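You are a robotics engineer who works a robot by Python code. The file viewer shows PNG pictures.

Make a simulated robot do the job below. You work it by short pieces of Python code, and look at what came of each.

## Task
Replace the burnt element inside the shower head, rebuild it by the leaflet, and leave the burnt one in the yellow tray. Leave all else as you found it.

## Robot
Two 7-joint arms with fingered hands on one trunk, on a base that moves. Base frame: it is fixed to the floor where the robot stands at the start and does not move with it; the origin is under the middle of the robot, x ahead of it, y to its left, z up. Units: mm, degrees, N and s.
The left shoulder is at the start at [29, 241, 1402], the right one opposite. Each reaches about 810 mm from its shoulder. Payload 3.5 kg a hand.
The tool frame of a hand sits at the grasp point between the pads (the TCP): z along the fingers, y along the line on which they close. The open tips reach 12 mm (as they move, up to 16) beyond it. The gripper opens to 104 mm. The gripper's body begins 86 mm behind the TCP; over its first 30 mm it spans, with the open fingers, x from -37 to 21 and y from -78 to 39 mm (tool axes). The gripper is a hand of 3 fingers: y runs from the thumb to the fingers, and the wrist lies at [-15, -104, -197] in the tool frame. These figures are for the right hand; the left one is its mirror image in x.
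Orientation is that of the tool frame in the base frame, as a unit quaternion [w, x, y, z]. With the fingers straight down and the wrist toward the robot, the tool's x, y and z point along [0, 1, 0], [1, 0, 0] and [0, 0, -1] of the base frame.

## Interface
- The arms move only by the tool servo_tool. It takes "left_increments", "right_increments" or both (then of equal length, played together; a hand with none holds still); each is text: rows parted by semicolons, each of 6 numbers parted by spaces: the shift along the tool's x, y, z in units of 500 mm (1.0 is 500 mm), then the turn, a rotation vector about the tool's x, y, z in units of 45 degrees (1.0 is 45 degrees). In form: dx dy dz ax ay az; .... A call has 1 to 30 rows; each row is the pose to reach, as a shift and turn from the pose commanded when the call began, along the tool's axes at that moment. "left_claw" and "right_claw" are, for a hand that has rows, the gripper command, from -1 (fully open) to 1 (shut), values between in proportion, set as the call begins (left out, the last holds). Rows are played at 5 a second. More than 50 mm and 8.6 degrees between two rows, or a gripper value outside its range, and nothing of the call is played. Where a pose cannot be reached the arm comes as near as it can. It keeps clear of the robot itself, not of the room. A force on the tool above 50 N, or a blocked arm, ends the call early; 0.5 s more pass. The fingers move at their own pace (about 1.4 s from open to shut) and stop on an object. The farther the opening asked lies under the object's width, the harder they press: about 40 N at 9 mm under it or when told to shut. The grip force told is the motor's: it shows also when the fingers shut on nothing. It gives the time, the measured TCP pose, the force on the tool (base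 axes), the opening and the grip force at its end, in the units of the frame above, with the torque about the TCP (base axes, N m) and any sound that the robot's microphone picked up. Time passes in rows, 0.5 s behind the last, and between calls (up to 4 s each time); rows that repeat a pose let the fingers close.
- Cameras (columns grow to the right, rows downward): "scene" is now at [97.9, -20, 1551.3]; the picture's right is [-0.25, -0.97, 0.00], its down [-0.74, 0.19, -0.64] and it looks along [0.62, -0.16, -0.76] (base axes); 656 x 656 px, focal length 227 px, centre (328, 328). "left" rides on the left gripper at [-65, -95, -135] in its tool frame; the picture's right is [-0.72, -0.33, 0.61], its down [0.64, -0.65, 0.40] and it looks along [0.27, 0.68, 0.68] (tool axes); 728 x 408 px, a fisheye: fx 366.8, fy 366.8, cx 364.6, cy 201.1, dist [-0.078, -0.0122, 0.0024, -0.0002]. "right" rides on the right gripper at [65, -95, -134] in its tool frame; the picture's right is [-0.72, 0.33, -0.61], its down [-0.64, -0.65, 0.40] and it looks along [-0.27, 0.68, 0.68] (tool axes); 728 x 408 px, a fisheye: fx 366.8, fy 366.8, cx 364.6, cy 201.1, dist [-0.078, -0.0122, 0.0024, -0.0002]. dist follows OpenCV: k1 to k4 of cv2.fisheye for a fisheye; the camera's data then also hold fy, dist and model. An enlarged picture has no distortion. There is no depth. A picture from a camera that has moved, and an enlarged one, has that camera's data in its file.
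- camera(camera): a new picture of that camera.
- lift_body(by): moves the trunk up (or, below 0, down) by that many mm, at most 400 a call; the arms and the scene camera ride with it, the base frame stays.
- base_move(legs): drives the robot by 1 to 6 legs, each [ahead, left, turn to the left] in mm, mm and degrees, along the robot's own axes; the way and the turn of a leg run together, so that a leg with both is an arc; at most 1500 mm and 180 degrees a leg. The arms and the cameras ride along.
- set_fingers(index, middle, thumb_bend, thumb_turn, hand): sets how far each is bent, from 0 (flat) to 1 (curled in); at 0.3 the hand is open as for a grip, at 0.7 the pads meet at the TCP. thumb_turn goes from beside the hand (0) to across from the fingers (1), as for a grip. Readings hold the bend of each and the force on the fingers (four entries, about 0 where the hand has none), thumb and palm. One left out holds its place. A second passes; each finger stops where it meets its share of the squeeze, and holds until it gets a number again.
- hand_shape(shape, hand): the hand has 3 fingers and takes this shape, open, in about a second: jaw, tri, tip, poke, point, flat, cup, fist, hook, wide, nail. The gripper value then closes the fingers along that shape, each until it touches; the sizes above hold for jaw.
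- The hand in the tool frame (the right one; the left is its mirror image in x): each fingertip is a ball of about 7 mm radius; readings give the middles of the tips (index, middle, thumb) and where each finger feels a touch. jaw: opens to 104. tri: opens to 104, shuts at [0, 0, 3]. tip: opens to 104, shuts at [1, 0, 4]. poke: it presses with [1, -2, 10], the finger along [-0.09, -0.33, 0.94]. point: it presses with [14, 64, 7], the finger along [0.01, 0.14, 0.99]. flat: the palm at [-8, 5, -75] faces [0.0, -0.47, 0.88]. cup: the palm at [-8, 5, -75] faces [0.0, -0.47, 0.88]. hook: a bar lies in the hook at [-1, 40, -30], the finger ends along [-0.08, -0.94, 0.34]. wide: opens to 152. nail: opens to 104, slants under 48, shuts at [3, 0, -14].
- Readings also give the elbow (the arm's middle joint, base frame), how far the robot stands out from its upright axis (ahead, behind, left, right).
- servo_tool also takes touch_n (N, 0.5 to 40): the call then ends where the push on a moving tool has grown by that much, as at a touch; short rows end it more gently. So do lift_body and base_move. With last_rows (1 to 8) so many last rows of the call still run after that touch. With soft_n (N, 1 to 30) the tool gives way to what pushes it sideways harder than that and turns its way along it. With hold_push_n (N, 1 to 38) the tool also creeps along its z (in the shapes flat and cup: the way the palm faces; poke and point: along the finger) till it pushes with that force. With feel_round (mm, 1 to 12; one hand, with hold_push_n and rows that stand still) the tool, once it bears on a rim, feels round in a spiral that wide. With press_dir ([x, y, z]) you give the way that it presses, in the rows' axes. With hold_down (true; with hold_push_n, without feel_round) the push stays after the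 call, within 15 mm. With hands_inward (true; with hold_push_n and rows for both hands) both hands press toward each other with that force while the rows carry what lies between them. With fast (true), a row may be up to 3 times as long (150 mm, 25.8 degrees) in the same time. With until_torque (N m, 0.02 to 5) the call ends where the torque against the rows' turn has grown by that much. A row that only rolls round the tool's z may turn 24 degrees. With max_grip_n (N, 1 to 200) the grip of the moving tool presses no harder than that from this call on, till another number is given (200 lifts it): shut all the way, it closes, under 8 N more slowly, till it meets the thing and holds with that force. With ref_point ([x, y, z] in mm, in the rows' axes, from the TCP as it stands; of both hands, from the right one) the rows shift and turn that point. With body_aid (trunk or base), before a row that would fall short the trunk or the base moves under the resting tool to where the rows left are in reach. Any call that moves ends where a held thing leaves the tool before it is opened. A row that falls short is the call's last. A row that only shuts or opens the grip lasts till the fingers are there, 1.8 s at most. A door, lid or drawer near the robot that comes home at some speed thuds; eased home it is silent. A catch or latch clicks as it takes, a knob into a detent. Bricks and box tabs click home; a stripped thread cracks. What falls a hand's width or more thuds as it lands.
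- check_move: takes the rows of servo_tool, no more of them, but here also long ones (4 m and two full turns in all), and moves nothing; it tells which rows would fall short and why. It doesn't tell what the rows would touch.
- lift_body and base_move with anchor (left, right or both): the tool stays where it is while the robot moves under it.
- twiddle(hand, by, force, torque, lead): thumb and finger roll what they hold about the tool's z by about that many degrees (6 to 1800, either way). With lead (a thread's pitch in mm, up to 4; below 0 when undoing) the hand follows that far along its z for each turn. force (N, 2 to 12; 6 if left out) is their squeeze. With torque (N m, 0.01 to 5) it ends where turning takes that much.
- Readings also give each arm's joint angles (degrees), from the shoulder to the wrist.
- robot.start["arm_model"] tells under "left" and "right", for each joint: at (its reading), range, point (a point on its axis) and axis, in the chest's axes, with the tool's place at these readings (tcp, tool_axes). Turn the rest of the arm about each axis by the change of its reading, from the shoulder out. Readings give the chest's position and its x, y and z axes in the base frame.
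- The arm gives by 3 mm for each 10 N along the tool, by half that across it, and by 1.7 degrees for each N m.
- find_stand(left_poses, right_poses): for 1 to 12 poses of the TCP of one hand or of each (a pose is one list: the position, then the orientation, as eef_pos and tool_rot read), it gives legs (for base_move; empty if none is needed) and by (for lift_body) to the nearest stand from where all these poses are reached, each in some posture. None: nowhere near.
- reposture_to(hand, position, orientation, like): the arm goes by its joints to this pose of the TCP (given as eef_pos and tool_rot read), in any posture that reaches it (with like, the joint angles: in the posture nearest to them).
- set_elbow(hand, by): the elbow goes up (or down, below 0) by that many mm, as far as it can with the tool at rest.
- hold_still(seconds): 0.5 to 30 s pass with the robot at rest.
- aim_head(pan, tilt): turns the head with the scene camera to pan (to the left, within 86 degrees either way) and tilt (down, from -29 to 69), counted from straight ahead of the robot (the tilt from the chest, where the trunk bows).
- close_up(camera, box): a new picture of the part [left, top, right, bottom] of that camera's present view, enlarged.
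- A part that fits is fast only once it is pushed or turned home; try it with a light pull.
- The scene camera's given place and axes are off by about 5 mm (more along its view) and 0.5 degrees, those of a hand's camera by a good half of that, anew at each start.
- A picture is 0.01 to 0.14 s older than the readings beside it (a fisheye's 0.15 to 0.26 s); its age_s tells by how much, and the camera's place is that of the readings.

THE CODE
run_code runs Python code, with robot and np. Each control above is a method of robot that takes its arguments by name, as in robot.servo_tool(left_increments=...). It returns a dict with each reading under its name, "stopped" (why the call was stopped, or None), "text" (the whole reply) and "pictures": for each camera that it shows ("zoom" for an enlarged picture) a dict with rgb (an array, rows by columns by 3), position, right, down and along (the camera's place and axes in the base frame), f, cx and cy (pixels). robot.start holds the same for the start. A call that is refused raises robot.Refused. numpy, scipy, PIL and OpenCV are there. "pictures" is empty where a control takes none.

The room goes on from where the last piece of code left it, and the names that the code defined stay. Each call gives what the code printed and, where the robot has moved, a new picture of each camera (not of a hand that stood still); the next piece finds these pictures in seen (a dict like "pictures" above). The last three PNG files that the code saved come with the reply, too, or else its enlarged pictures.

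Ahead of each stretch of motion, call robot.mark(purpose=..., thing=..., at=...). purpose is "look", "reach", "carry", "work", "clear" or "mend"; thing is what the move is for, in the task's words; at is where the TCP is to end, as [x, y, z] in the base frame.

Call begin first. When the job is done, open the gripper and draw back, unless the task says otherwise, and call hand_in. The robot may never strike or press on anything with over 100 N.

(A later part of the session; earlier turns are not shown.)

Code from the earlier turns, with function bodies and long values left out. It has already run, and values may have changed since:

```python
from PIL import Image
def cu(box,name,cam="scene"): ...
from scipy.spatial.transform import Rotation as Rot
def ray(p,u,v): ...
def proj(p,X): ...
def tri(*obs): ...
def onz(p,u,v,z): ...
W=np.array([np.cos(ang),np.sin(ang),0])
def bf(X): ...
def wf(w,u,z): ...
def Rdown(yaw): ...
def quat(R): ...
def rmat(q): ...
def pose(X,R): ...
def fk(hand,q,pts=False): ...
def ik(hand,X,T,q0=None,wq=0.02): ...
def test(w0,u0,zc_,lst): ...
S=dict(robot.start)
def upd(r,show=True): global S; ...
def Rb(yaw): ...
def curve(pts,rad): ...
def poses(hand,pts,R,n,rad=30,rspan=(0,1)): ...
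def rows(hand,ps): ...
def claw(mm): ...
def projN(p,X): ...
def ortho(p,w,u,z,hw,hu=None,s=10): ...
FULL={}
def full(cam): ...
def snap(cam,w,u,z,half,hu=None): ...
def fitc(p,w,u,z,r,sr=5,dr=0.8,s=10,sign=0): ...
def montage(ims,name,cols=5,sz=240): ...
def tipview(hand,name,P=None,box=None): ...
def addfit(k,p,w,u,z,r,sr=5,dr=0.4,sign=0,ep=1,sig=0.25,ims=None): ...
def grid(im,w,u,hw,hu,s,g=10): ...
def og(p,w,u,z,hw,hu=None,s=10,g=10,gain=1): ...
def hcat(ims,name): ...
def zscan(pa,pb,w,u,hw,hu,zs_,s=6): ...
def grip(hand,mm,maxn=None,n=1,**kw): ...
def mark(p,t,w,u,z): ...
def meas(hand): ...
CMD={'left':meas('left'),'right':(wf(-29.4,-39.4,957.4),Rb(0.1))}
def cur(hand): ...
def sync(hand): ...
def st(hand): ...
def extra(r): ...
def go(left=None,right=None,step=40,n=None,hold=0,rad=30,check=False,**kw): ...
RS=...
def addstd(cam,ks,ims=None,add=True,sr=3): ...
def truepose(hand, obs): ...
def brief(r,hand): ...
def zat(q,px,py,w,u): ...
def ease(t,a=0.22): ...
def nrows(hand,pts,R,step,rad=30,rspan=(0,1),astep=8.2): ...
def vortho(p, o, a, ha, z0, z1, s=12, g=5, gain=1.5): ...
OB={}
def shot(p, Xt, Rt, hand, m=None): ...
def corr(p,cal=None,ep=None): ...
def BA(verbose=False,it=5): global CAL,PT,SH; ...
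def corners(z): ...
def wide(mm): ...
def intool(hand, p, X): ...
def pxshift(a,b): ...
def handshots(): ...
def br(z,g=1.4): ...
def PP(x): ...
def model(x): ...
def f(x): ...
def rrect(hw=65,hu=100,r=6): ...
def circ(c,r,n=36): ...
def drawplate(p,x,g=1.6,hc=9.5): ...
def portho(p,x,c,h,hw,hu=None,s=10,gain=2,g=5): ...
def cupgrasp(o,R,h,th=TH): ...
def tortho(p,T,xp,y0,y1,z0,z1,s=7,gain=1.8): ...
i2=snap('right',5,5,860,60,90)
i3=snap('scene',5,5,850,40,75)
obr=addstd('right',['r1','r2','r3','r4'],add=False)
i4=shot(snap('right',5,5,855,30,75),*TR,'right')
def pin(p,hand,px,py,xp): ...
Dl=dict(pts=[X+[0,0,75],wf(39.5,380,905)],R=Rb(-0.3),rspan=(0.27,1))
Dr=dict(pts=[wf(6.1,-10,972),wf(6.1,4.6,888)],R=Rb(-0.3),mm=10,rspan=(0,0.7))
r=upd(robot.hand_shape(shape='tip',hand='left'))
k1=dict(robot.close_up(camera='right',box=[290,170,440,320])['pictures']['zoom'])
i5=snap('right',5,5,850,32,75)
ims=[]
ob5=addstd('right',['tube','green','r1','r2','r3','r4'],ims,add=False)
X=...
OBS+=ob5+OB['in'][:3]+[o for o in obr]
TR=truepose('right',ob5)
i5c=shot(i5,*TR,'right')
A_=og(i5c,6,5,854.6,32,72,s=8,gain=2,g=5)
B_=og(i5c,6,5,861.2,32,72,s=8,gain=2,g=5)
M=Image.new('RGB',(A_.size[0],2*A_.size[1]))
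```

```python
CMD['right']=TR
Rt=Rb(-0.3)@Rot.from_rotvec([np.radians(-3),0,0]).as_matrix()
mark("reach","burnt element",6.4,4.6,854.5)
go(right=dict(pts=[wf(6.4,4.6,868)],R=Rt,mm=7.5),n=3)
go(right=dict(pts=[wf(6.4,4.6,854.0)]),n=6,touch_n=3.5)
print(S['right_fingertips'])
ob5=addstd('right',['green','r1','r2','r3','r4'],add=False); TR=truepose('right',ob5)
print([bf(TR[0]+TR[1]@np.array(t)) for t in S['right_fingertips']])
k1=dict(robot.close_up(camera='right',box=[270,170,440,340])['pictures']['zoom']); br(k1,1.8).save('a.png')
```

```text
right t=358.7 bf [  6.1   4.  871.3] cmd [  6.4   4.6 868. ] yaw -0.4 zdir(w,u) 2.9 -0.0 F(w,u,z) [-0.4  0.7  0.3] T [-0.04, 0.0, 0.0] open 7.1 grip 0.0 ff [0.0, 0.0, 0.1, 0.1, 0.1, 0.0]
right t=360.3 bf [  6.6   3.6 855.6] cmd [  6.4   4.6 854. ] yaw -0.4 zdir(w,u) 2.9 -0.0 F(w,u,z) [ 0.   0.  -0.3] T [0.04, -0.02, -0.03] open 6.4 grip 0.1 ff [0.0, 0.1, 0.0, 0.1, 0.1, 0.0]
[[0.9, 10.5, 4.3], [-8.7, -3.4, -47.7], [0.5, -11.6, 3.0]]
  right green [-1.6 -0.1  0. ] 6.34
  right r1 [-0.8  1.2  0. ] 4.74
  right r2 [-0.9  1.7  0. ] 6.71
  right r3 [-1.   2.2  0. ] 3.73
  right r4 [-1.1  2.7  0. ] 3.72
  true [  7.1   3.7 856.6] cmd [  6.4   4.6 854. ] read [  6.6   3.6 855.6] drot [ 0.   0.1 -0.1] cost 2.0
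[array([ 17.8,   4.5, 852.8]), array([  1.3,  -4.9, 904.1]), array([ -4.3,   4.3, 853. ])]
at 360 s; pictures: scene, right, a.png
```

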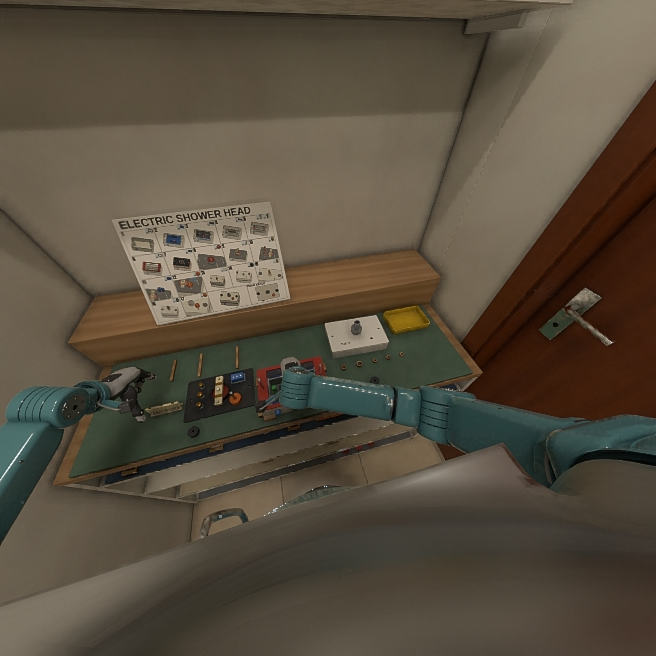

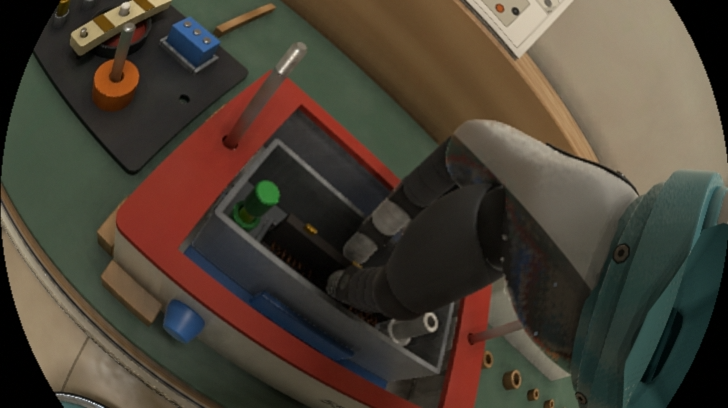

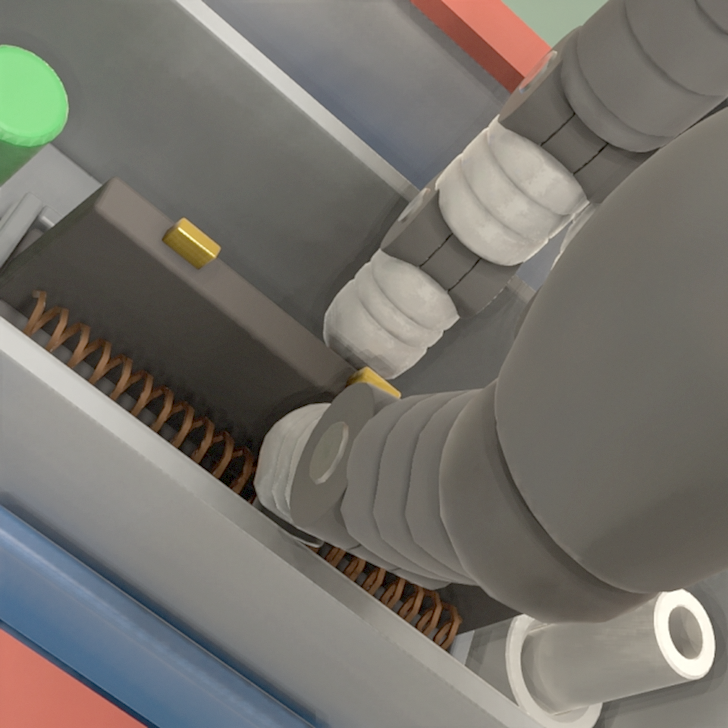

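```python
X,R=CMD['right']
go(right=dict(pts=[X+[0,0,-4.0]-0.3*W]),n=4,touch_n=2)
grip('right',0,18,n=2)
ob5=addstd('right',['green','r1','r2','r3','r4'],add=False); TR=truepose('right',ob5)
print([bf(TR[0]+TR[1]@np.array(t)) for t in S['right_fingertips']])
k1=dict(robot.close_up(camera='right',box=[270,170,440,340])['pictures']['zoom']); br(k1,1.8).save('a.png')
```

```text
> right_touch: [-, -, [0.7, -26.2, -10.6]]
right t=361.5 bf [  6.9   3.2 852.6] cmd [  6.1   4.6 850. ] yaw -0.3 zdir(w,u) 3.1 -0.0 F(w,u,z) [1.8 0.1 1.4] T [0.04, 0.03, 0.04] open 6.5 grip 0.0 ff [0.0, 0.0, 0.0, 0.0, 1.6, 0.1]
  > right_touch: [[0.1, 2.1, 3.6], -, [0.3, -3.9, 3.4]]
right t=362.8 bf [  6.5   3.4 851.2] cmd [  6.1   4.6 850. ] yaw -0.4 zdir(w,u) 3.0 -0.1 F(w,u,z) [-0.1  0.3  0.7] T [0.03, -0.01, -0.01] open 0.0 grip 18.5 ff [17.7, 0.0, 0.1, 0.1, 18.0, 0.1]
  tips [[1.1, 6.5, 4.0], [-9.3, -2.5, -54.0], [0.5, -6.7, 3.4]]
  right green [ 0.2 -1.6  0. ] 6.4
  right r1 [ 0.5 -2.   0. ] 4.77
  right r2 [ 0.4 -2.   0. ] 6.76
  right r3 [ 0.3 -1.9  0. ] 3.75
  right r4 [ 0.2 -1.8  0. ] 3.75
  true [  6.4   4.9 850.9] cmd [  6.1   4.6 850. ] read [  6.5   3.4 851.2] drot [-0.  0. -0.] cost 1.7
[array([ 13.1,   6. , 847.3]), array([  1. ,  -4.3, 904.8]), array([ -0.1,   5.5, 847.2])]
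at 363 s; pictures: scene, right, a.png
```

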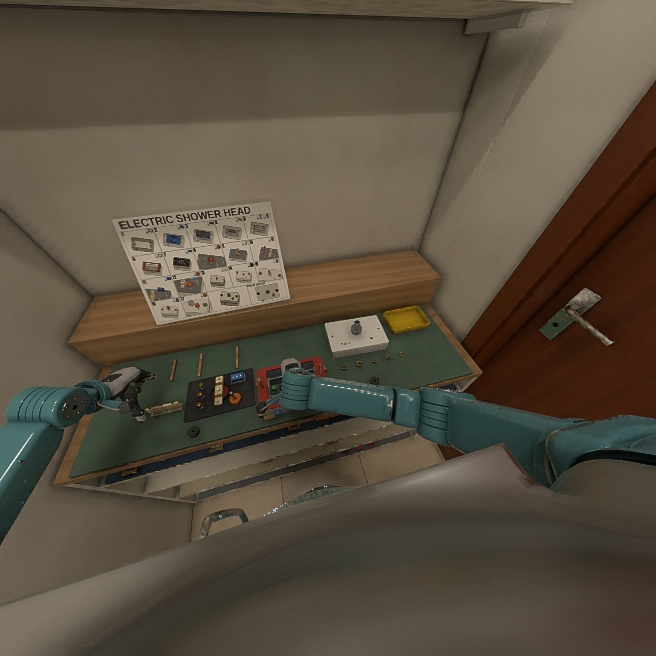

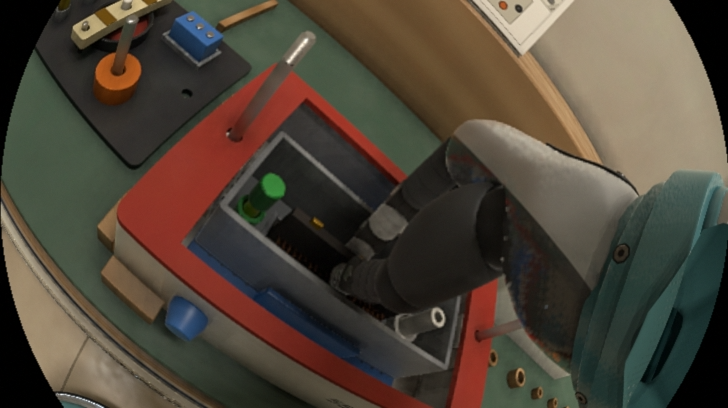

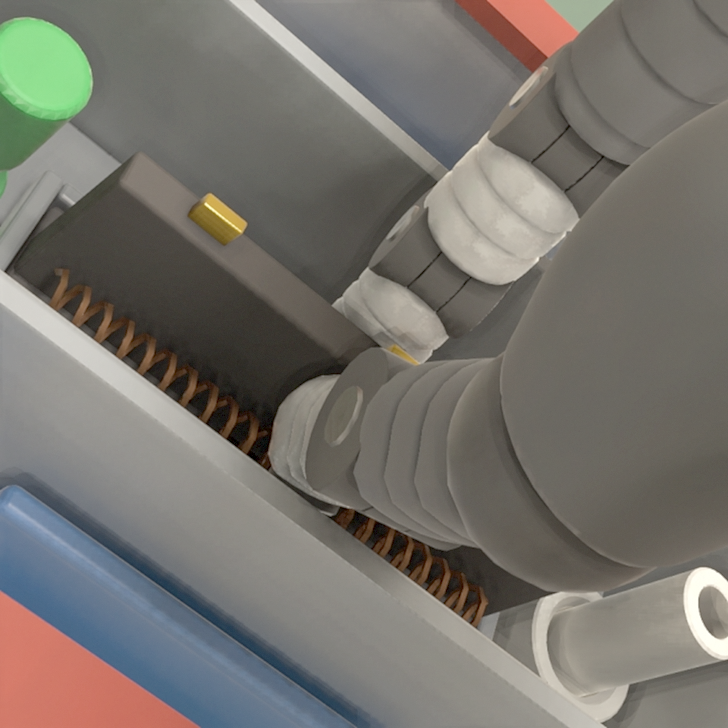

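```python
full('scene'); full('right'); SEAT=dict(r=shot(snap('right',6,25,850,20,45),*TR,'right'),scene=i3)
X,R=CMD['right']; mark("work","burnt element",*bf(X+[0,0,16]))
r=go(right=dict(pts=[X+[0,0,16]]),n=5,touch_n=12); print(S['right_fingertips'])
k1=dict(robot.close_up(camera='right',box=[240,170,440,370])['pictures']['zoom']); br(k1,1.8).save('a.png')
```

```text
> right_touch: [[1.2, 3.0, 4.2], -, [0.5, -2.8, 2.9]]
right t=364.2 bf [  7.7   4.4 867.8] cmd [  6.1   4.6 866. ] yaw -0.3 zdir(w,u) 3.0 -0.1 F(w,u,z) [-0.2 -0.2 -1.6] T [0.02, 0.0, 0.03] open 0.0 grip 17.1 ff [17.8, 0.0, 0.0, 0.1, 17.8, 0.1]
[[1.1, 6.5, 4.0], [-9.2, -2.0, -59.3], [0.5, -6.7, 3.4]]
at 364 s; pictures: scene, right, a.png
```

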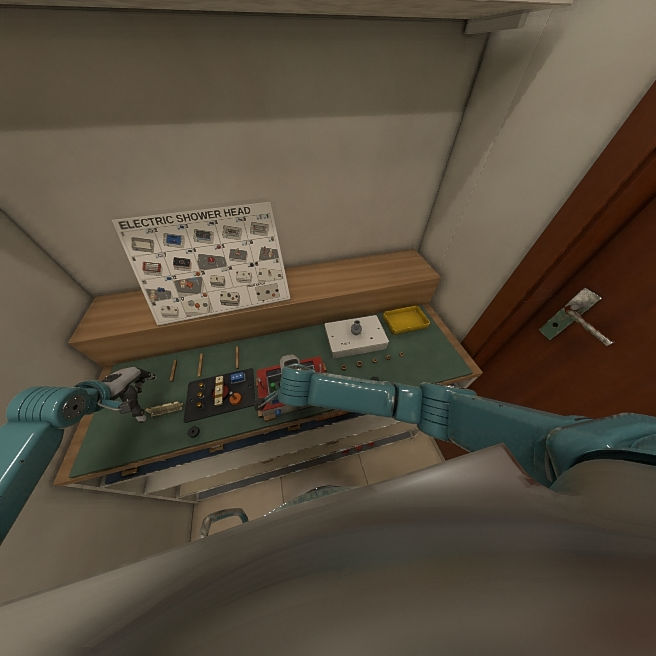

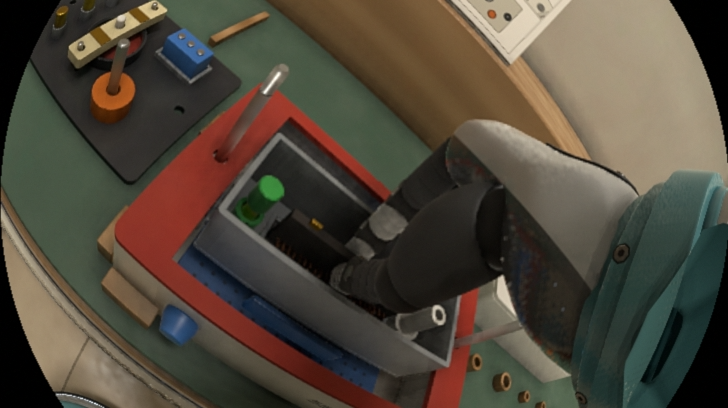

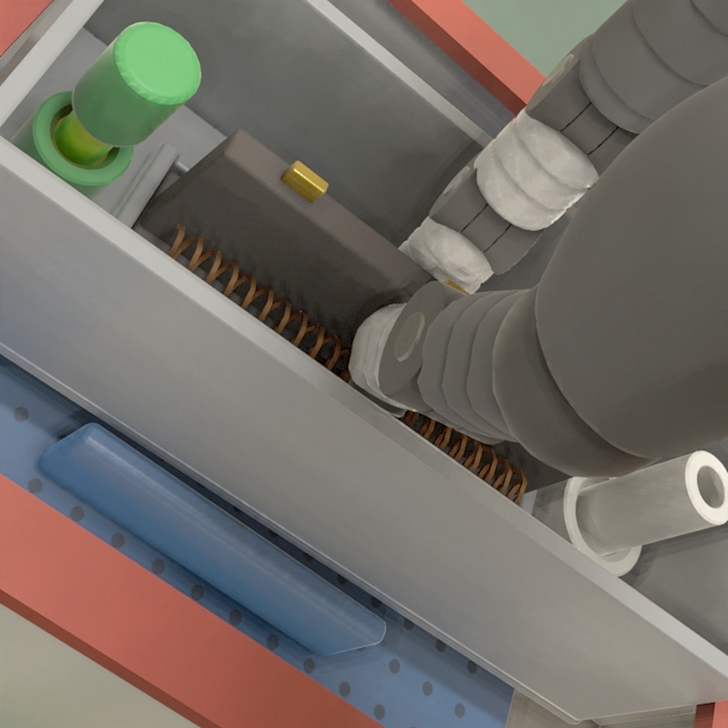

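```python
X,R=CMD['right']; mark("mend","heating chamber",*bf(X+[0,0,-16]))
r=go(right=dict(pts=[X+[0,0,-16]]),n=5,touch_n=4)
ob5=addstd('right',['green','tube','r1','r2','r3','r4'],add=False); TR=truepose('right',ob5[2:])
r=upd(robot.hand_shape(shape='point',hand='left')); extra(r); print(S['left_fingertips'],S['left_bend'])
k1=dict(robot.close_up(camera='right',box=[240,170,440,370])['pictures']['zoom']); br(k1,1.8).save('a.png')
full('scene'); br(snap('scene',39,380,940,90,90),1.6).save('b.png')
```

```text
> right_touch: [[0.7, 2.9, 4.1], -, [0.2, -2.7, 2.9]]
right t=365.6 bf [  7.8   5.5 852. ] cmd [  6.1   4.6 850. ] yaw -0.4 zdir(w,u) 3.0 -0.1 F(w,u,z) [-0.4 -0.4 -0.7] T [-0.02, -0.03, -0.06] open 0.0 grip 18.2 ff [17.5, 0.0, 0.1, 0.1, 17.9, 0.0]
  right green [-0.2  1.2  0. ] 6.32
  right tube [ 4.1 -0.7  0. ] 3.56
  right r1 [-1.6  3.1  0. ] 4.71
  right r2 [-1.6  3.8  0. ] 6.67
  right r3 [-1.2  2.8  0. ] 4.23
  right r4 [-2.1  3.2  0. ] 3.88
  true [  8.4   3.2 852.8] cmd [  6.1   4.6 850. ] read [  7.8   5.5 852. ] drot [ 0.1 -0.   0.1] cost 7.9
  > right_touch: [[0.9, 3.2, 4.2], -, [0.3, -3.1, 3.5]]
[[-13.6, 66.2, -0.9], [10.0, -8.0, -51.7], [-18.9, 34.6, -27.1]] [0.26, 0.96, 1.0, 0.6]
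at 367 s; pictures: scene, right, left, a.png, b.png
```

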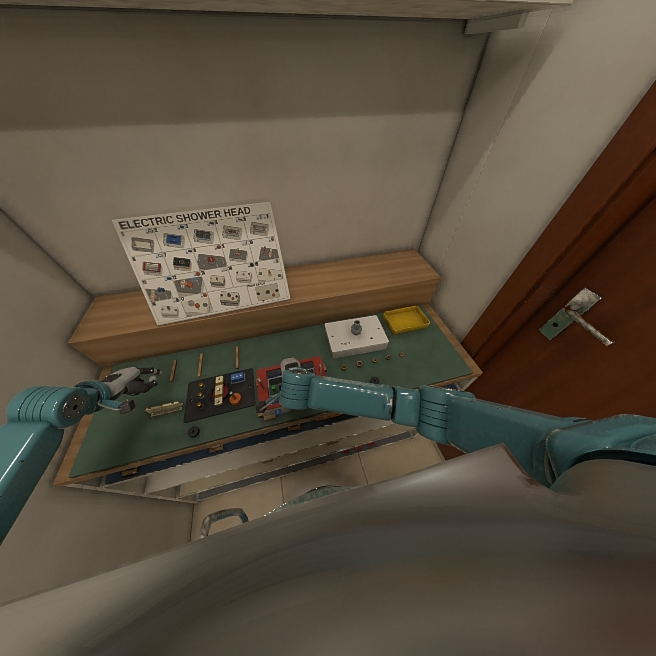

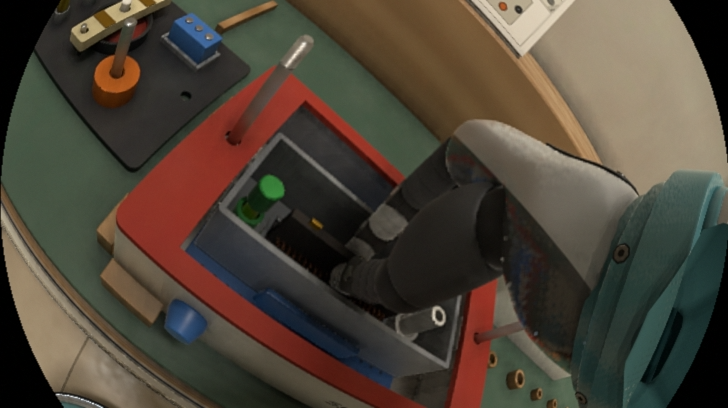

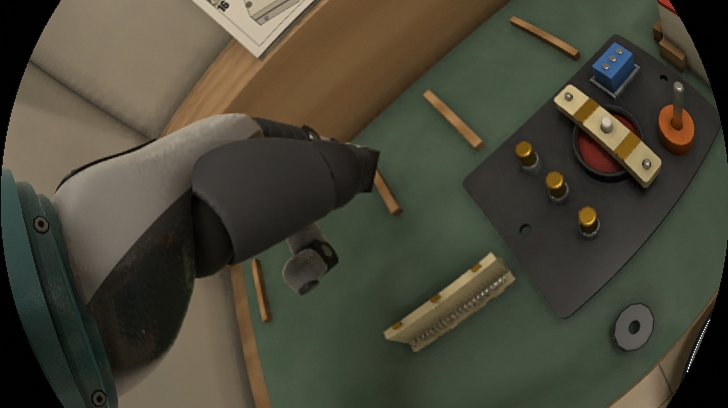

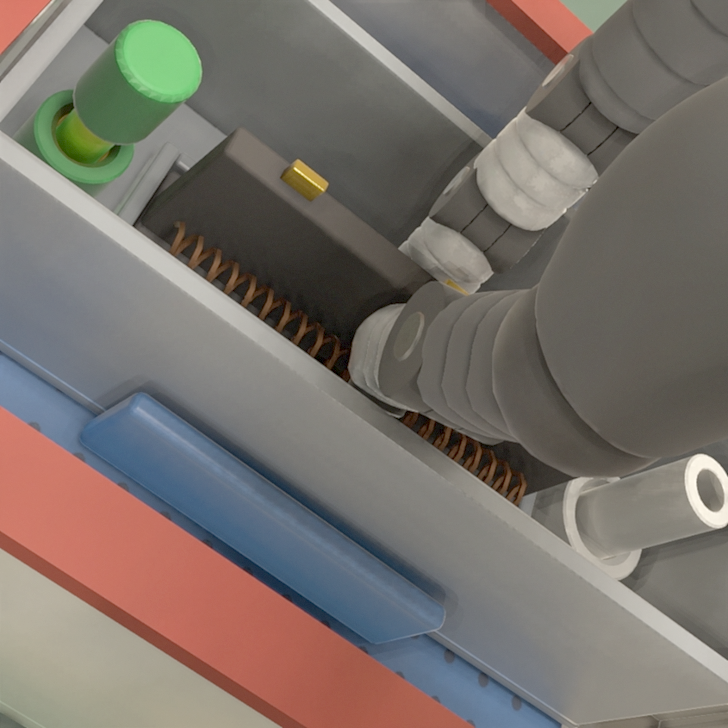

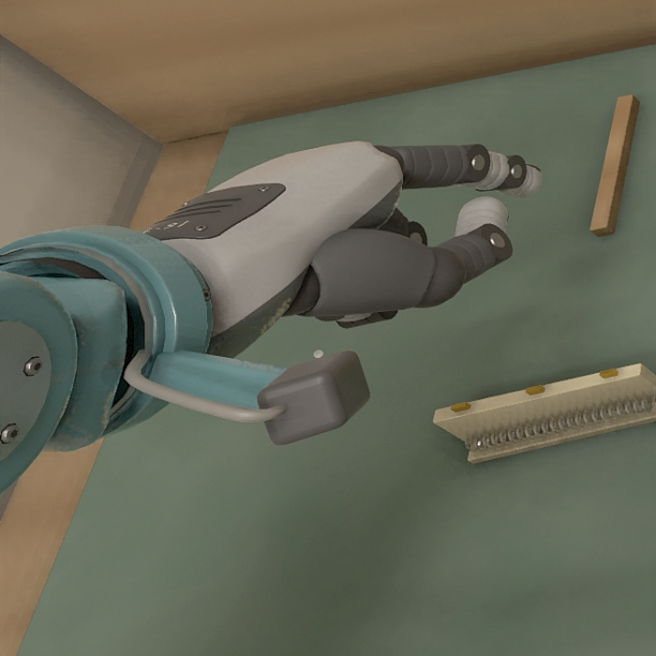

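```python
full('scene'); full('left')
hp=snap('scene',85,368,925,45,40); br(hp,1.6).save('a.png')
hq=dict(robot.close_up(camera='left',box=[230,80,410,260])['pictures']['zoom']); hq['cam']='left'; br(hq,1.8).save('b.png')
X,R=meas('left'); print(S['left_fingertips'])
hb=snap('scene',39,380,940,90,90)
for n,(a,b,xs) in dict(IP=(497,240,(-24,-27,-30)),DIP=(516,170,(-20,-21.5)),PIP=(478,161,(-21,-23))).items():
    print(n,[pin(hb,'left',a,b,x) for x in xs])
```

```text
[[-13.6, 66.2, -0.9], [10.0, -8.0, -51.7], [-18.9, 34.6, -27.1]]
IP [array([-24. ,  24. , -23.5]), array([-27. ,  20.9, -27.9]), array([-30. ,  17.8, -32.4])]
DIP [array([-20. ,  62.4, -17. ]), array([-21.5,  60.7, -19.3])]
PIP [array([-21. ,  51.6, -42.4]), array([-23. ,  49.4, -45.2])]
at 367 s; pictures: a.png, b.png
```

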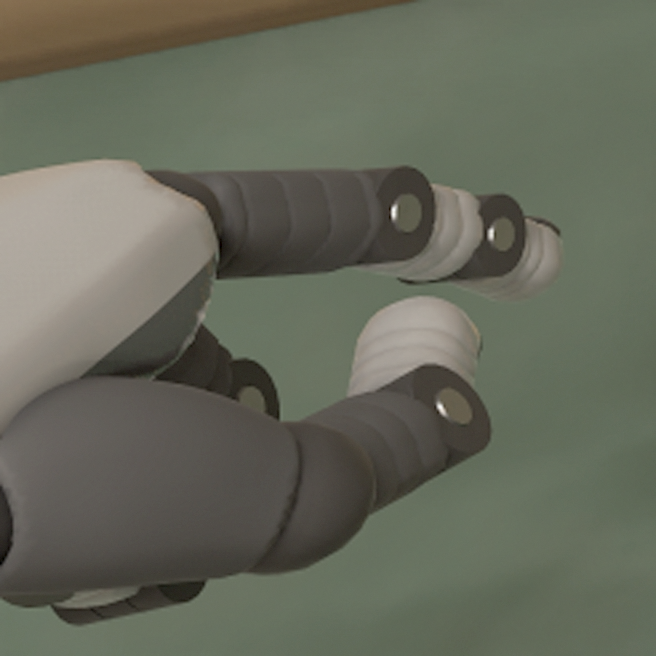

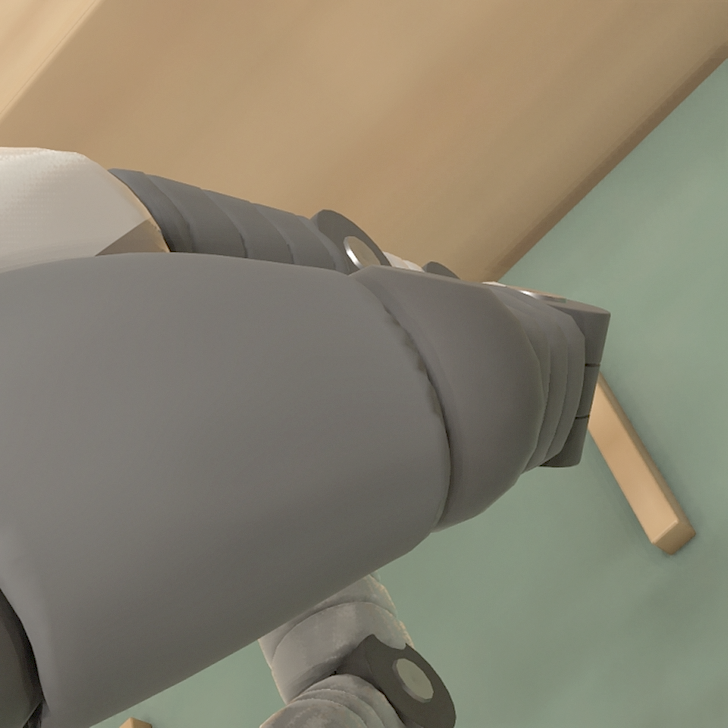

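```python
X,R=meas('left')
for n,o in dict(IPpin=[(corr(hq),535,294),(corr(hp),454,405)],PIPpin=[(corr(hq),358,252),(corr(hp),405,212)],MCP=[(corr(hq),425,392),(corr(hp),305,497)],midDIP=[(corr(hq),412,678),(corr(hp),250,397)]).items():
    P_,e=tri(*o); print(n,R.T@(P_-X),e)
def Rpoint(yaw,lean,roll=0): return Rb(yaw)@Rot.from_rotvec([np.radians(-lean),0,0]).as_matrix()@Rot.from_rotvec([0,np.radians(roll),0]).as_matrix()
tipc=np.array([-13.6,64.5,0.])
for yaw,lean,roll in ((-90,8,0),(-100,8,0),(-110,5,0),(-100,5,-15),(-100,5,15)):
    T=Rpoint(yaw,lean,roll); Xt=wf(33.5,30,868)-T@tipc
    q,e=ik('left',np.array(S['chest axes'])@(Xt-np.array(S['chest position'])),np.array(S['chest axes'])@T,q0=[45,3,-50,70,52,-80,-40])
    print(yaw,lean,roll,q,round(e,1))
    for n,p in dict(PIP=(-13,51,-43),knuck=(-10,39,-70),knuck2=(15,39,-70),ttip=(-19,34.6,-27),IP=(-27,14,-33),MCP=(-27,-14,-55),mid=(10,25,-25),cam=(-65,-95,-135),wrist=(15,-104,-197)).items(): print('   ',n,bf(Xt+T@np.array(p)),end='')
    print()
```

```text
IPpin [-41.5   5.6 -51.6] [1.6, 1.6]
PIPpin [-19.8  52.  -41.2] [0.4, 0.4]
MCP [-37.1 -19.5 -71.7] [1.5, 1.5]
midDIP [63.9 89.6 58.8] [4.7, 4.7]
-90 8 0 [ 39.   15.5 -35.6  58.   76.  -71.2 -80.4] 0.0
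    PIP [ 34.1  49.4 908.7]    knuck [ 37.1  65.  933.8]    knuck2 [ 62.1  65.  933.8]    ttip [ 28.1  63.4 890.6]    IP [ 20.1  84.6 893.7]    MCP [ 20.1 115.4 911.5]    mid [ 57.1  72.6 887.3]    cam [-17.9 206.7 979.5]    wrist [  62.1  224.3 1039.6]
-100 8 0 [ 47.8  10.  -37.9  40.5  79.2 -77.  -95.1] 0.0
    PIP [ 37.5  49.  908.7]    knuck [ 43.1  63.8 933.8]    knuck2 [ 67.7  59.5 933.8]    ttip [ 34.   63.8 890.6]    IP [ 29.8  86.1 893.7]    MCP [ 35.1 116.4 911.5]    mid [ 64.1  67.8 887.3]    cam [ 13.6 213.  979.5]    wrist [  95.4  216.4 1039.6]
-110 5 0 [  60.1   -0.2  -38.6   13.6   76.1  -80.3 -112.4] 2.2
    PIP [ 39.9  46.  909.7]    knuck [ 47.7  58.4 935.5]    knuck2 [ 71.2  49.8 935.5]    ttip [ 39.4  62.  892.3]    IP [ 39.1  84.6 896.5]    MCP [ 49.3 112.6 915.9]    mid [ 69.9  61.  889.5]    cam [ 43.6 207.9 988.6]    wrist [ 123.7  194.1 1049.6]
-100 5 -15 [ 60.5  -0.4 -38.   11.6  75.4 -83.4 -97.9] 20.7
    PIP [ 48.   44.8 908. ]    knuck [ 60.2  57.  932.2]    knuck2 [ 83.9  52.2 925.8]    ttip [ 40.8  61.4 892.8]    IP [ 38.4  83.3 898.8]    MCP [ 49.2 111.6 917.5]    mid [ 69.4  65.2 882.5]    cam [ 48.8 201.4 997.3]    wrist [ 142.8  197.4 1035.5]
-100 5 15 [ 35.7  18.4 -37.1  67.9  73.  -66.2 -89.7] 0.0
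    PIP [ 26.1  48.7 908.4]    knuck [ 24.5  63.4 934.1]    knuck2 [ 48.4  59.8 940.5]    ttip [ 27.   63.6 890. ]    IP [ 21.5  85.7 891.9]    MCP [ 21.1 116.  910.6]    mid [ 56.9  68.5 894.7]    cam [-20.4 211.2 970.7]    wrist [  42.6  216.3 1050.3]
at 367 s; pictures: none, as the robot has not moved
```

```python
r=upd(robot.hand_shape(shape='tip',hand='left')); extra(r)
T=Rpoint(-90,3); tipc=np.array([0.,58,2.5]); Xt=wf(33.6,40,883)-T@tipc; b=bf(Xt); print(b)
Dl=dict(pts=[wf(b[0],b[1]+50,922),wf(b[0],b[1],915),Xt],R=T,rspan=(0,0.62))
go(Dl,check=True,rad=25)
mark("reach","heating chamber",*bf(Xt+[0,0,-15]))
Xr,Rr=CMD['right']
go(Dl,dict(pts=[Xr+[0,0,-1.2]]),rad=25,step=35)
print(S['left_fingertips'])
full('right'); full('scene'); full('left')
z1=snap('right',30,40,875,30); br(z1,1.6).save('a.png'); z2=snap('scene',30,50,890,60,80); br(z2,1.6).save('b.png'); z3=snap('left',25,45,870,40); br(z3,1.6).save('c.png')
```

```text
> right_touch: [[1.5, 3.0, 4.2], -, [0.3, -3.3, 3.9]]
[ 33.6  98.1 882.5]
23 every row is in reach
left fingertips at the last pose, as now bent (base frame): [[736.0, -190.0, 882.0], [770.0, -133.0, 929.0], [782.0, -83.0, 877.0]]
  > right_touch: [[1.9, 4.7, 3.5], -, [0.4, -2.5, 3.2]]
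left t=373.3 bf [ 33.8  96.6 880.6] cmd [ 33.6  98.1 882.5] yaw -90.1 zdir(w,u) -0.1 -2.9 F(w,u,z) [-0.1  0.4 -1.2] T [0.01, -0.01, -0.01] open 93.3 grip 0.1 ff [0.0, 0.1, 0.0, 0.1, 0.0, 0.0]
right t=373.3 bf [  7.3   4.3 853. ] cmd [  6.1   4.6 848.8] yaw -0.4 zdir(w,u) 3.0 -0.1 F(w,u,z) [-0.8  0.2  0.2] T [0.0, 0.02, 0.01] open 0.0 grip 18.4 ff [16.8, 0.1, 0.0, 0.0, 17.1, 0.0]
[[0.4, 59.6, 1.6], [8.2, -4.0, -47.3], [0.7, -60.2, 2.3]]
at 375 s; pictures: scene, left, a.png, b.png, c.png
```

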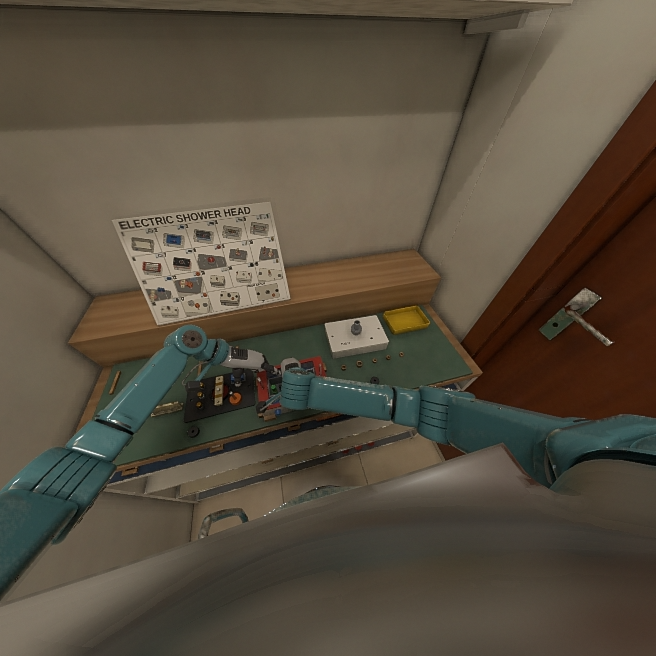

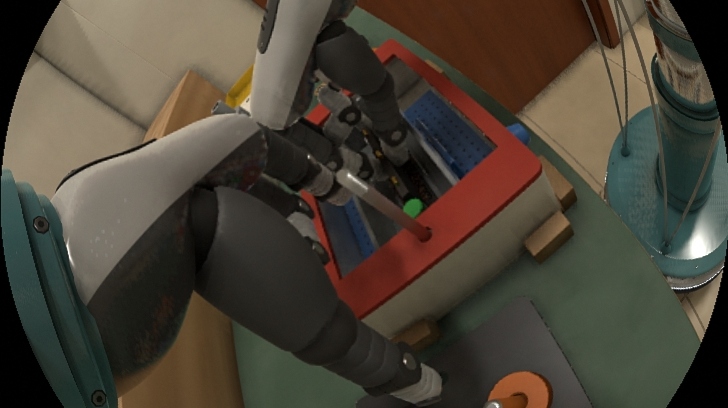

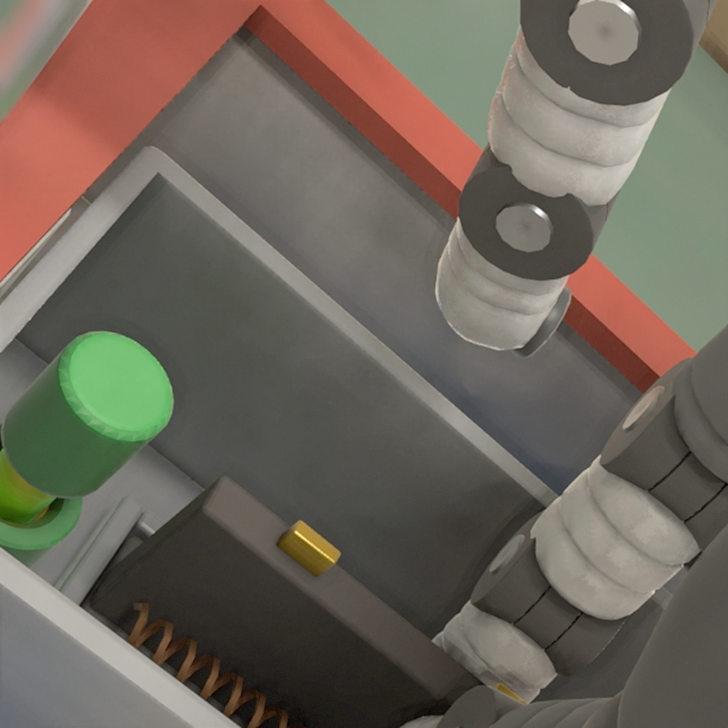

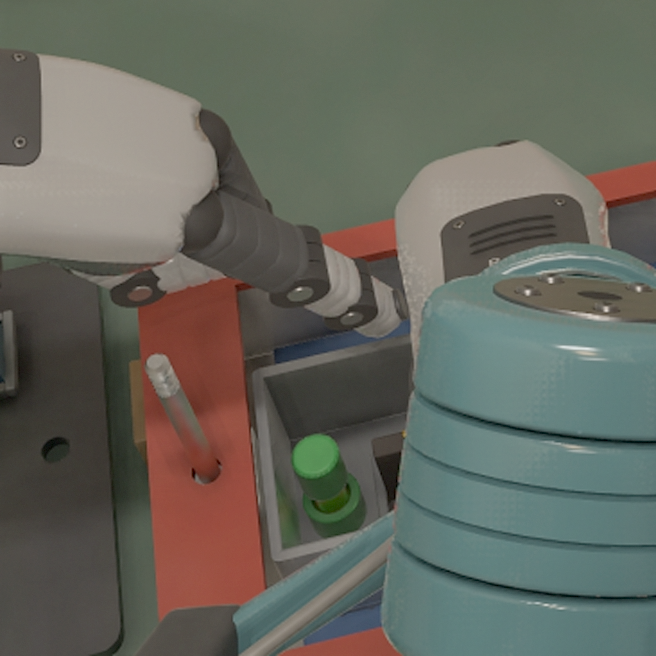

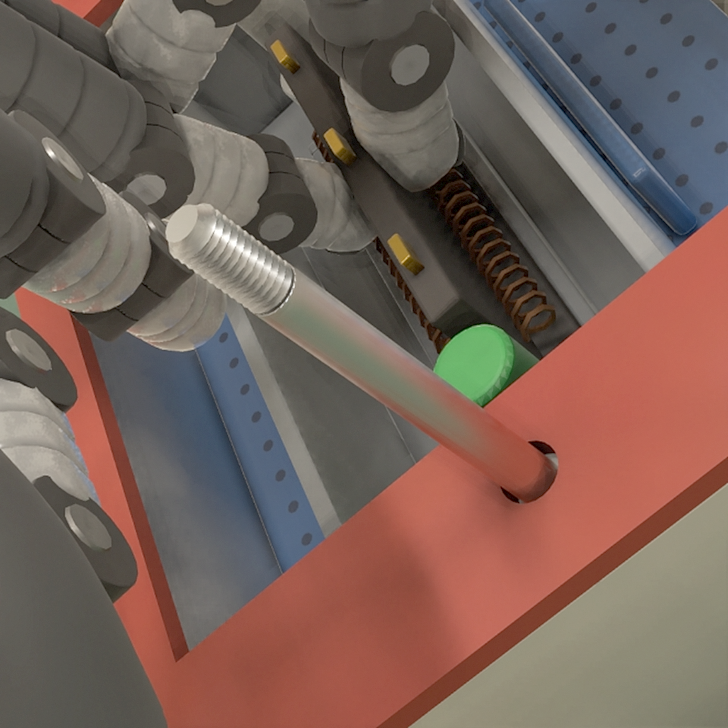

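```python
ob5=addstd('right',['r1','r2'],add=False); TR=truepose('right',ob5)
q1=shot(z1,*TR,'right'); q3=corr(z3); q2=corr(z2)
for z in (860,861.2,863):
    print(z,[bf(onz(q1,a,b,z)) for a,b in ((170,168),(400,365),(540,490))],[bf(onz(q3,a,b,z)) for a,b in ((240,330),(330,525))],[bf(onz(q2,a,b,z)) for a,b in ((262,372),(400,342))])
print('ball',tri((q1,497,287),(q3,178,305)),bf(tri((q1,497,287),(q3,178,305))[0]))
X,R=meas('left'); print(bf(X+R@np.array(S['left_fingertips'][0])),bf(X+R@np.array([0.2,58.6,2.0])))
print('green',bf(tri((q1,116,386),(q3,473,365),(q2,316,457))[0]),S['chest position'])
```

```text
right r1 [0.4 0.5 0. ] 4.78
  right r2 [0.3 0.5 0. ] 6.77
  true [  7.    3.9 853.1] cmd [  6.1   4.6 848.8] read [  7.3   4.3 853. ] drot [-0.  0. -0.] cost 0.4
860 [array([ 37.4,  73.2, 860. ]), array([ 37.9,  37.6, 860. ]), array([ 37.6,  13.6, 860. ])] [array([ 38.3,  25. , 860. ]), array([ 37.5,  68.3, 860. ])] [array([ 36.3,  74. , 860. ]), array([ 35.8,  35.5, 860. ])]
861.2 [array([ 36.1,  73.2, 861.2]), array([ 36.6,  37.9, 861.2]), array([ 36.3,  14.2, 861.2])] [array([ 37.8,  26.4, 861.2]), array([ 37. ,  69.3, 861.2])] [array([ 35.6,  73.8, 861.2]), array([ 35.1,  35.4, 861.2])]
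863 [array([ 34.1,  73.2, 863. ]), array([ 34.7,  38.5, 863. ]), array([ 34.3,  15. , 863. ])] [array([ 36.9,  28.5, 863. ]), array([ 36.2,  70.9, 863. ])] [array([ 34.6,  73.6, 863. ]), array([ 34.1,  35.3, 863. ])]
ball (array([ 737.2, -190.5,  881.8]), [0.5, 0.5]) [ 35.2  38.1 881.8]
[ 34.   37.  882.1] [ 33.9  37.9 881.6]
green [  8.1  62.4 858.8] [308.6, -51.9, 1322.8]
at 377 s; pictures: 531_zoom.png, 532_zoom.png
```

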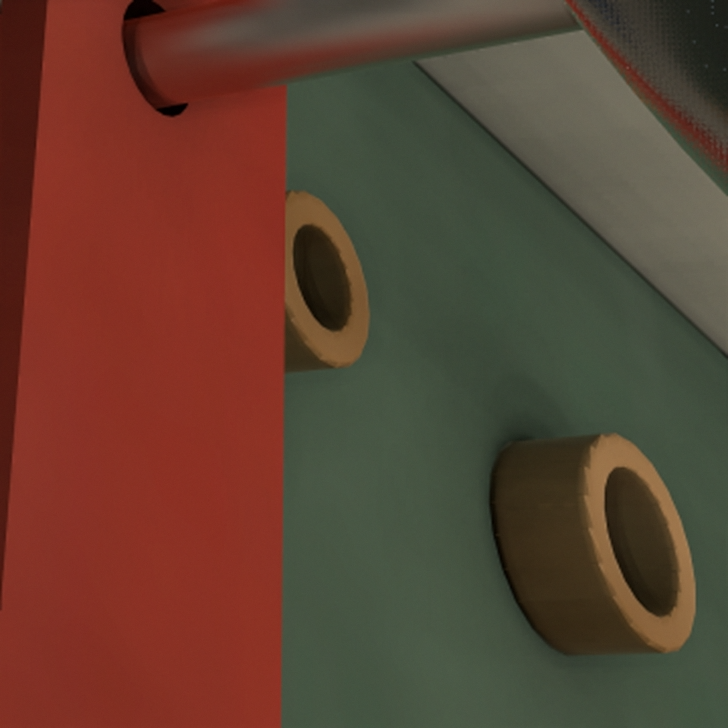

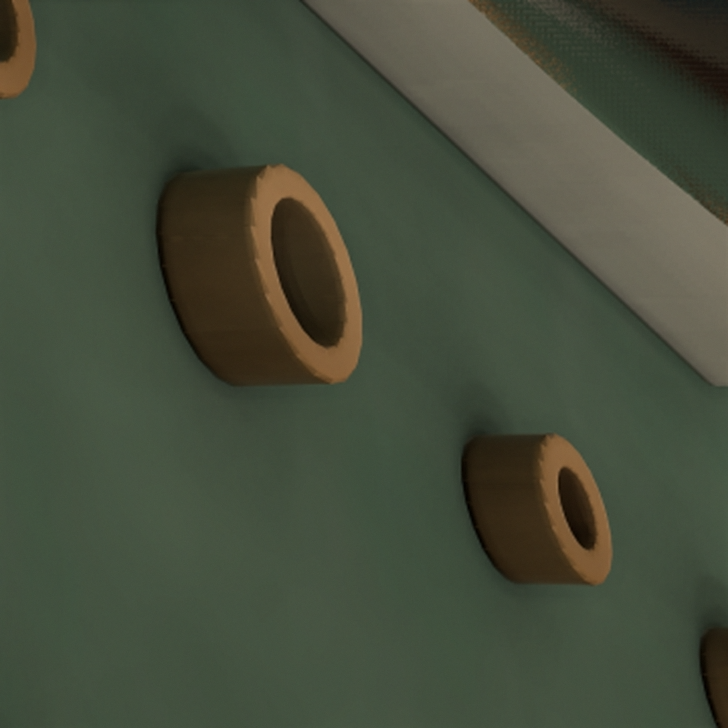

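```python
X,R=CMD['left']; mark("work","heating chamber",*bf(X+[0,0,-14]))
go(left=dict(pts=[X+0.5*W+[0,0,-10.5]]),n=3,touch_n=3)
r=upd(robot.servo_tool(left_increments=';'.join(['0 0 0 0 0 0']*6),hold_push_n=18,hold_down=True)); brief(r,'left'); st('right')
full('right'); z1=snap('right',30,40,870,30); br(z1,1.6).save('a.png')
```

```text
> right_touch: [[2.9, 3.5, 4.3], -, [1.0, -2.0, 2.8]]
left t=378.5 bf [ 35.1  97.8 869.8] cmd [ 34.1  98.1 872. ] yaw -90.0 zdir(w,u) -0.2 -3.1 F(w,u,z) [-0.2 -0.7 -0.1] T [-0.01, -0.02, -0.01] open 93.3 grip 0.1 ff [0.0, 0.1, 0.0, 0.1, 0.0, 0.0]
  > left_touch: [[-1.0, 62.4, 6.3], -, -]
  > right_touch: [[1.2, 3.7, 3.8], -, [0.2, -2.0, 2.5]]
left t=380.3 bf [ 36.7  94.2 860.7] cmd [ 36.7  94.2 860.7] yaw -90.2 zdir(w,u) 0.4 -4.9 F(w,u,z) [-1.6  3.1 15.3] T [-0.89, 0.4, -0.09] open 96.8 grip 0.0 ff [15.8, 0.0, 0.0, 0.0, 0.0, 0.1]
  tips [[0.0, 60.8, 0.7], [8.2, -4.0, -47.3], [0.7, -60.2, 2.3]] joints [38.7, 18.7, -41.3, 64.2, 75.8, -68.9, -74.6]
right t=380.3 bf [  7.1   4.3 853.1] cmd [  6.1   4.6 848.8] yaw -0.3 zdir(w,u) 3.1 -0.1 F(w,u,z) [ 2.1  0.1 -1.4] T [-0.05, 0.01, 0.02] open 0.0 grip 18.0 ff [18.0, 0.0, 0.0, 0.0, 16.1, 0.1]
at 381 s; pictures: scene, left, a.png
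```

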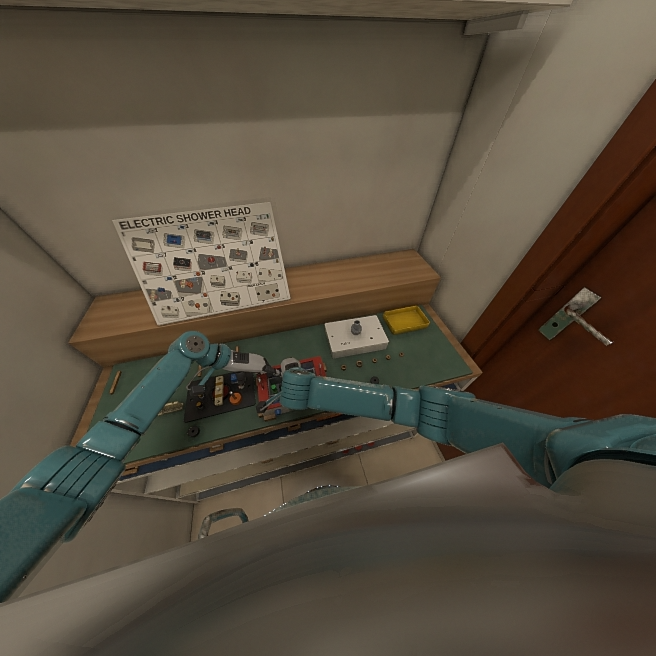

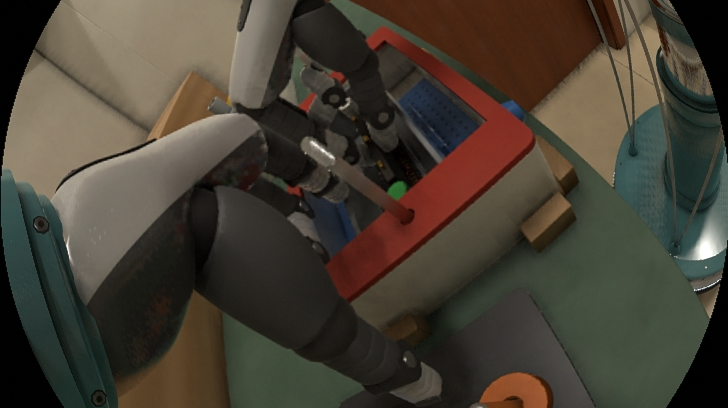

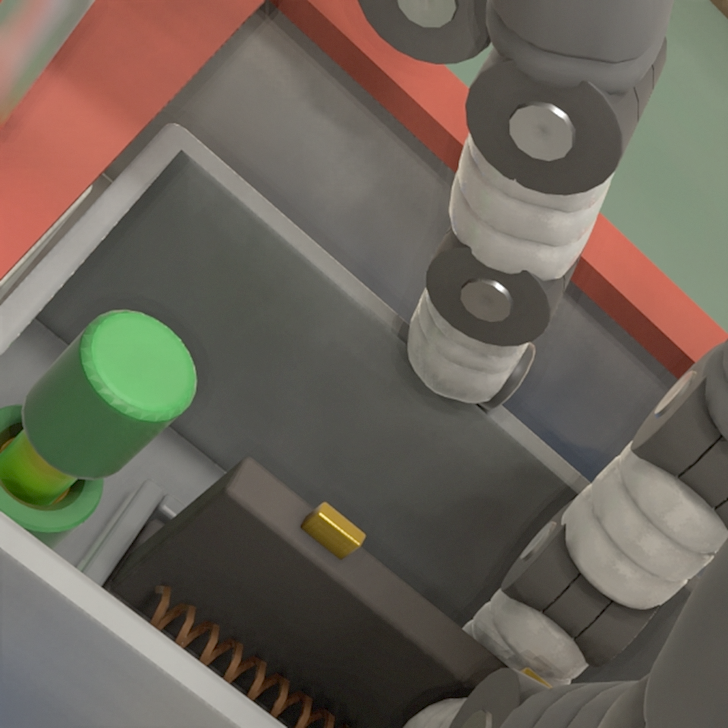

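```python
X,R=CMD['right']; mark("work","burnt element",*bf(X+[0,0,12]))
r=go(right=dict(pts=[X+[0,0,12]-1.5*W]),n=7,touch_n=13,max_grip_n=25); st('left'); print(S['right_fingertips'])
k1=dict(robot.close_up(camera='right',box=[220,130,440,350])['pictures']['zoom']); br(k1,1.8).save('a.png')
```

```text
> left_touch: [[-1.8, 61.3, 7.0], -, -]
  > right_touch: [[0.8, 3.9, 4.4], -, [1.0, -1.8, 3.5]]
  > heard: pop
right t=383.6 bf [  6.7   4.4 862.9] cmd [  4.6   4.6 860.8] yaw -0.4 zdir(w,u) 3.1 -0.1 F(w,u,z) [-1.   0.1 -1. ] T [-0.01, 0.04, 0.0] open 0.0 grip 24.7 ff [23.8, 0.0, 0.1, 0.0, 23.9, 0.1]
left t=383.6 bf [ 37.6  91.8 862.2] cmd [ 36.7  94.2 860.7] yaw -90.1 zdir(w,u) 0.7 -5.5 F(w,u,z) [ 0.4 -1.6 17.3] T [-0.95, 0.46, 0.02] open 96.2 grip 0.0 ff [17.6, 0.0, 0.0, 0.0, 0.0, 0.1]
[[1.3, 7.9, 3.9], [-9.2, -2.0, -59.3], [0.8, -7.0, 3.5]]
at 384 s; pictures: scene, right, a.png
```

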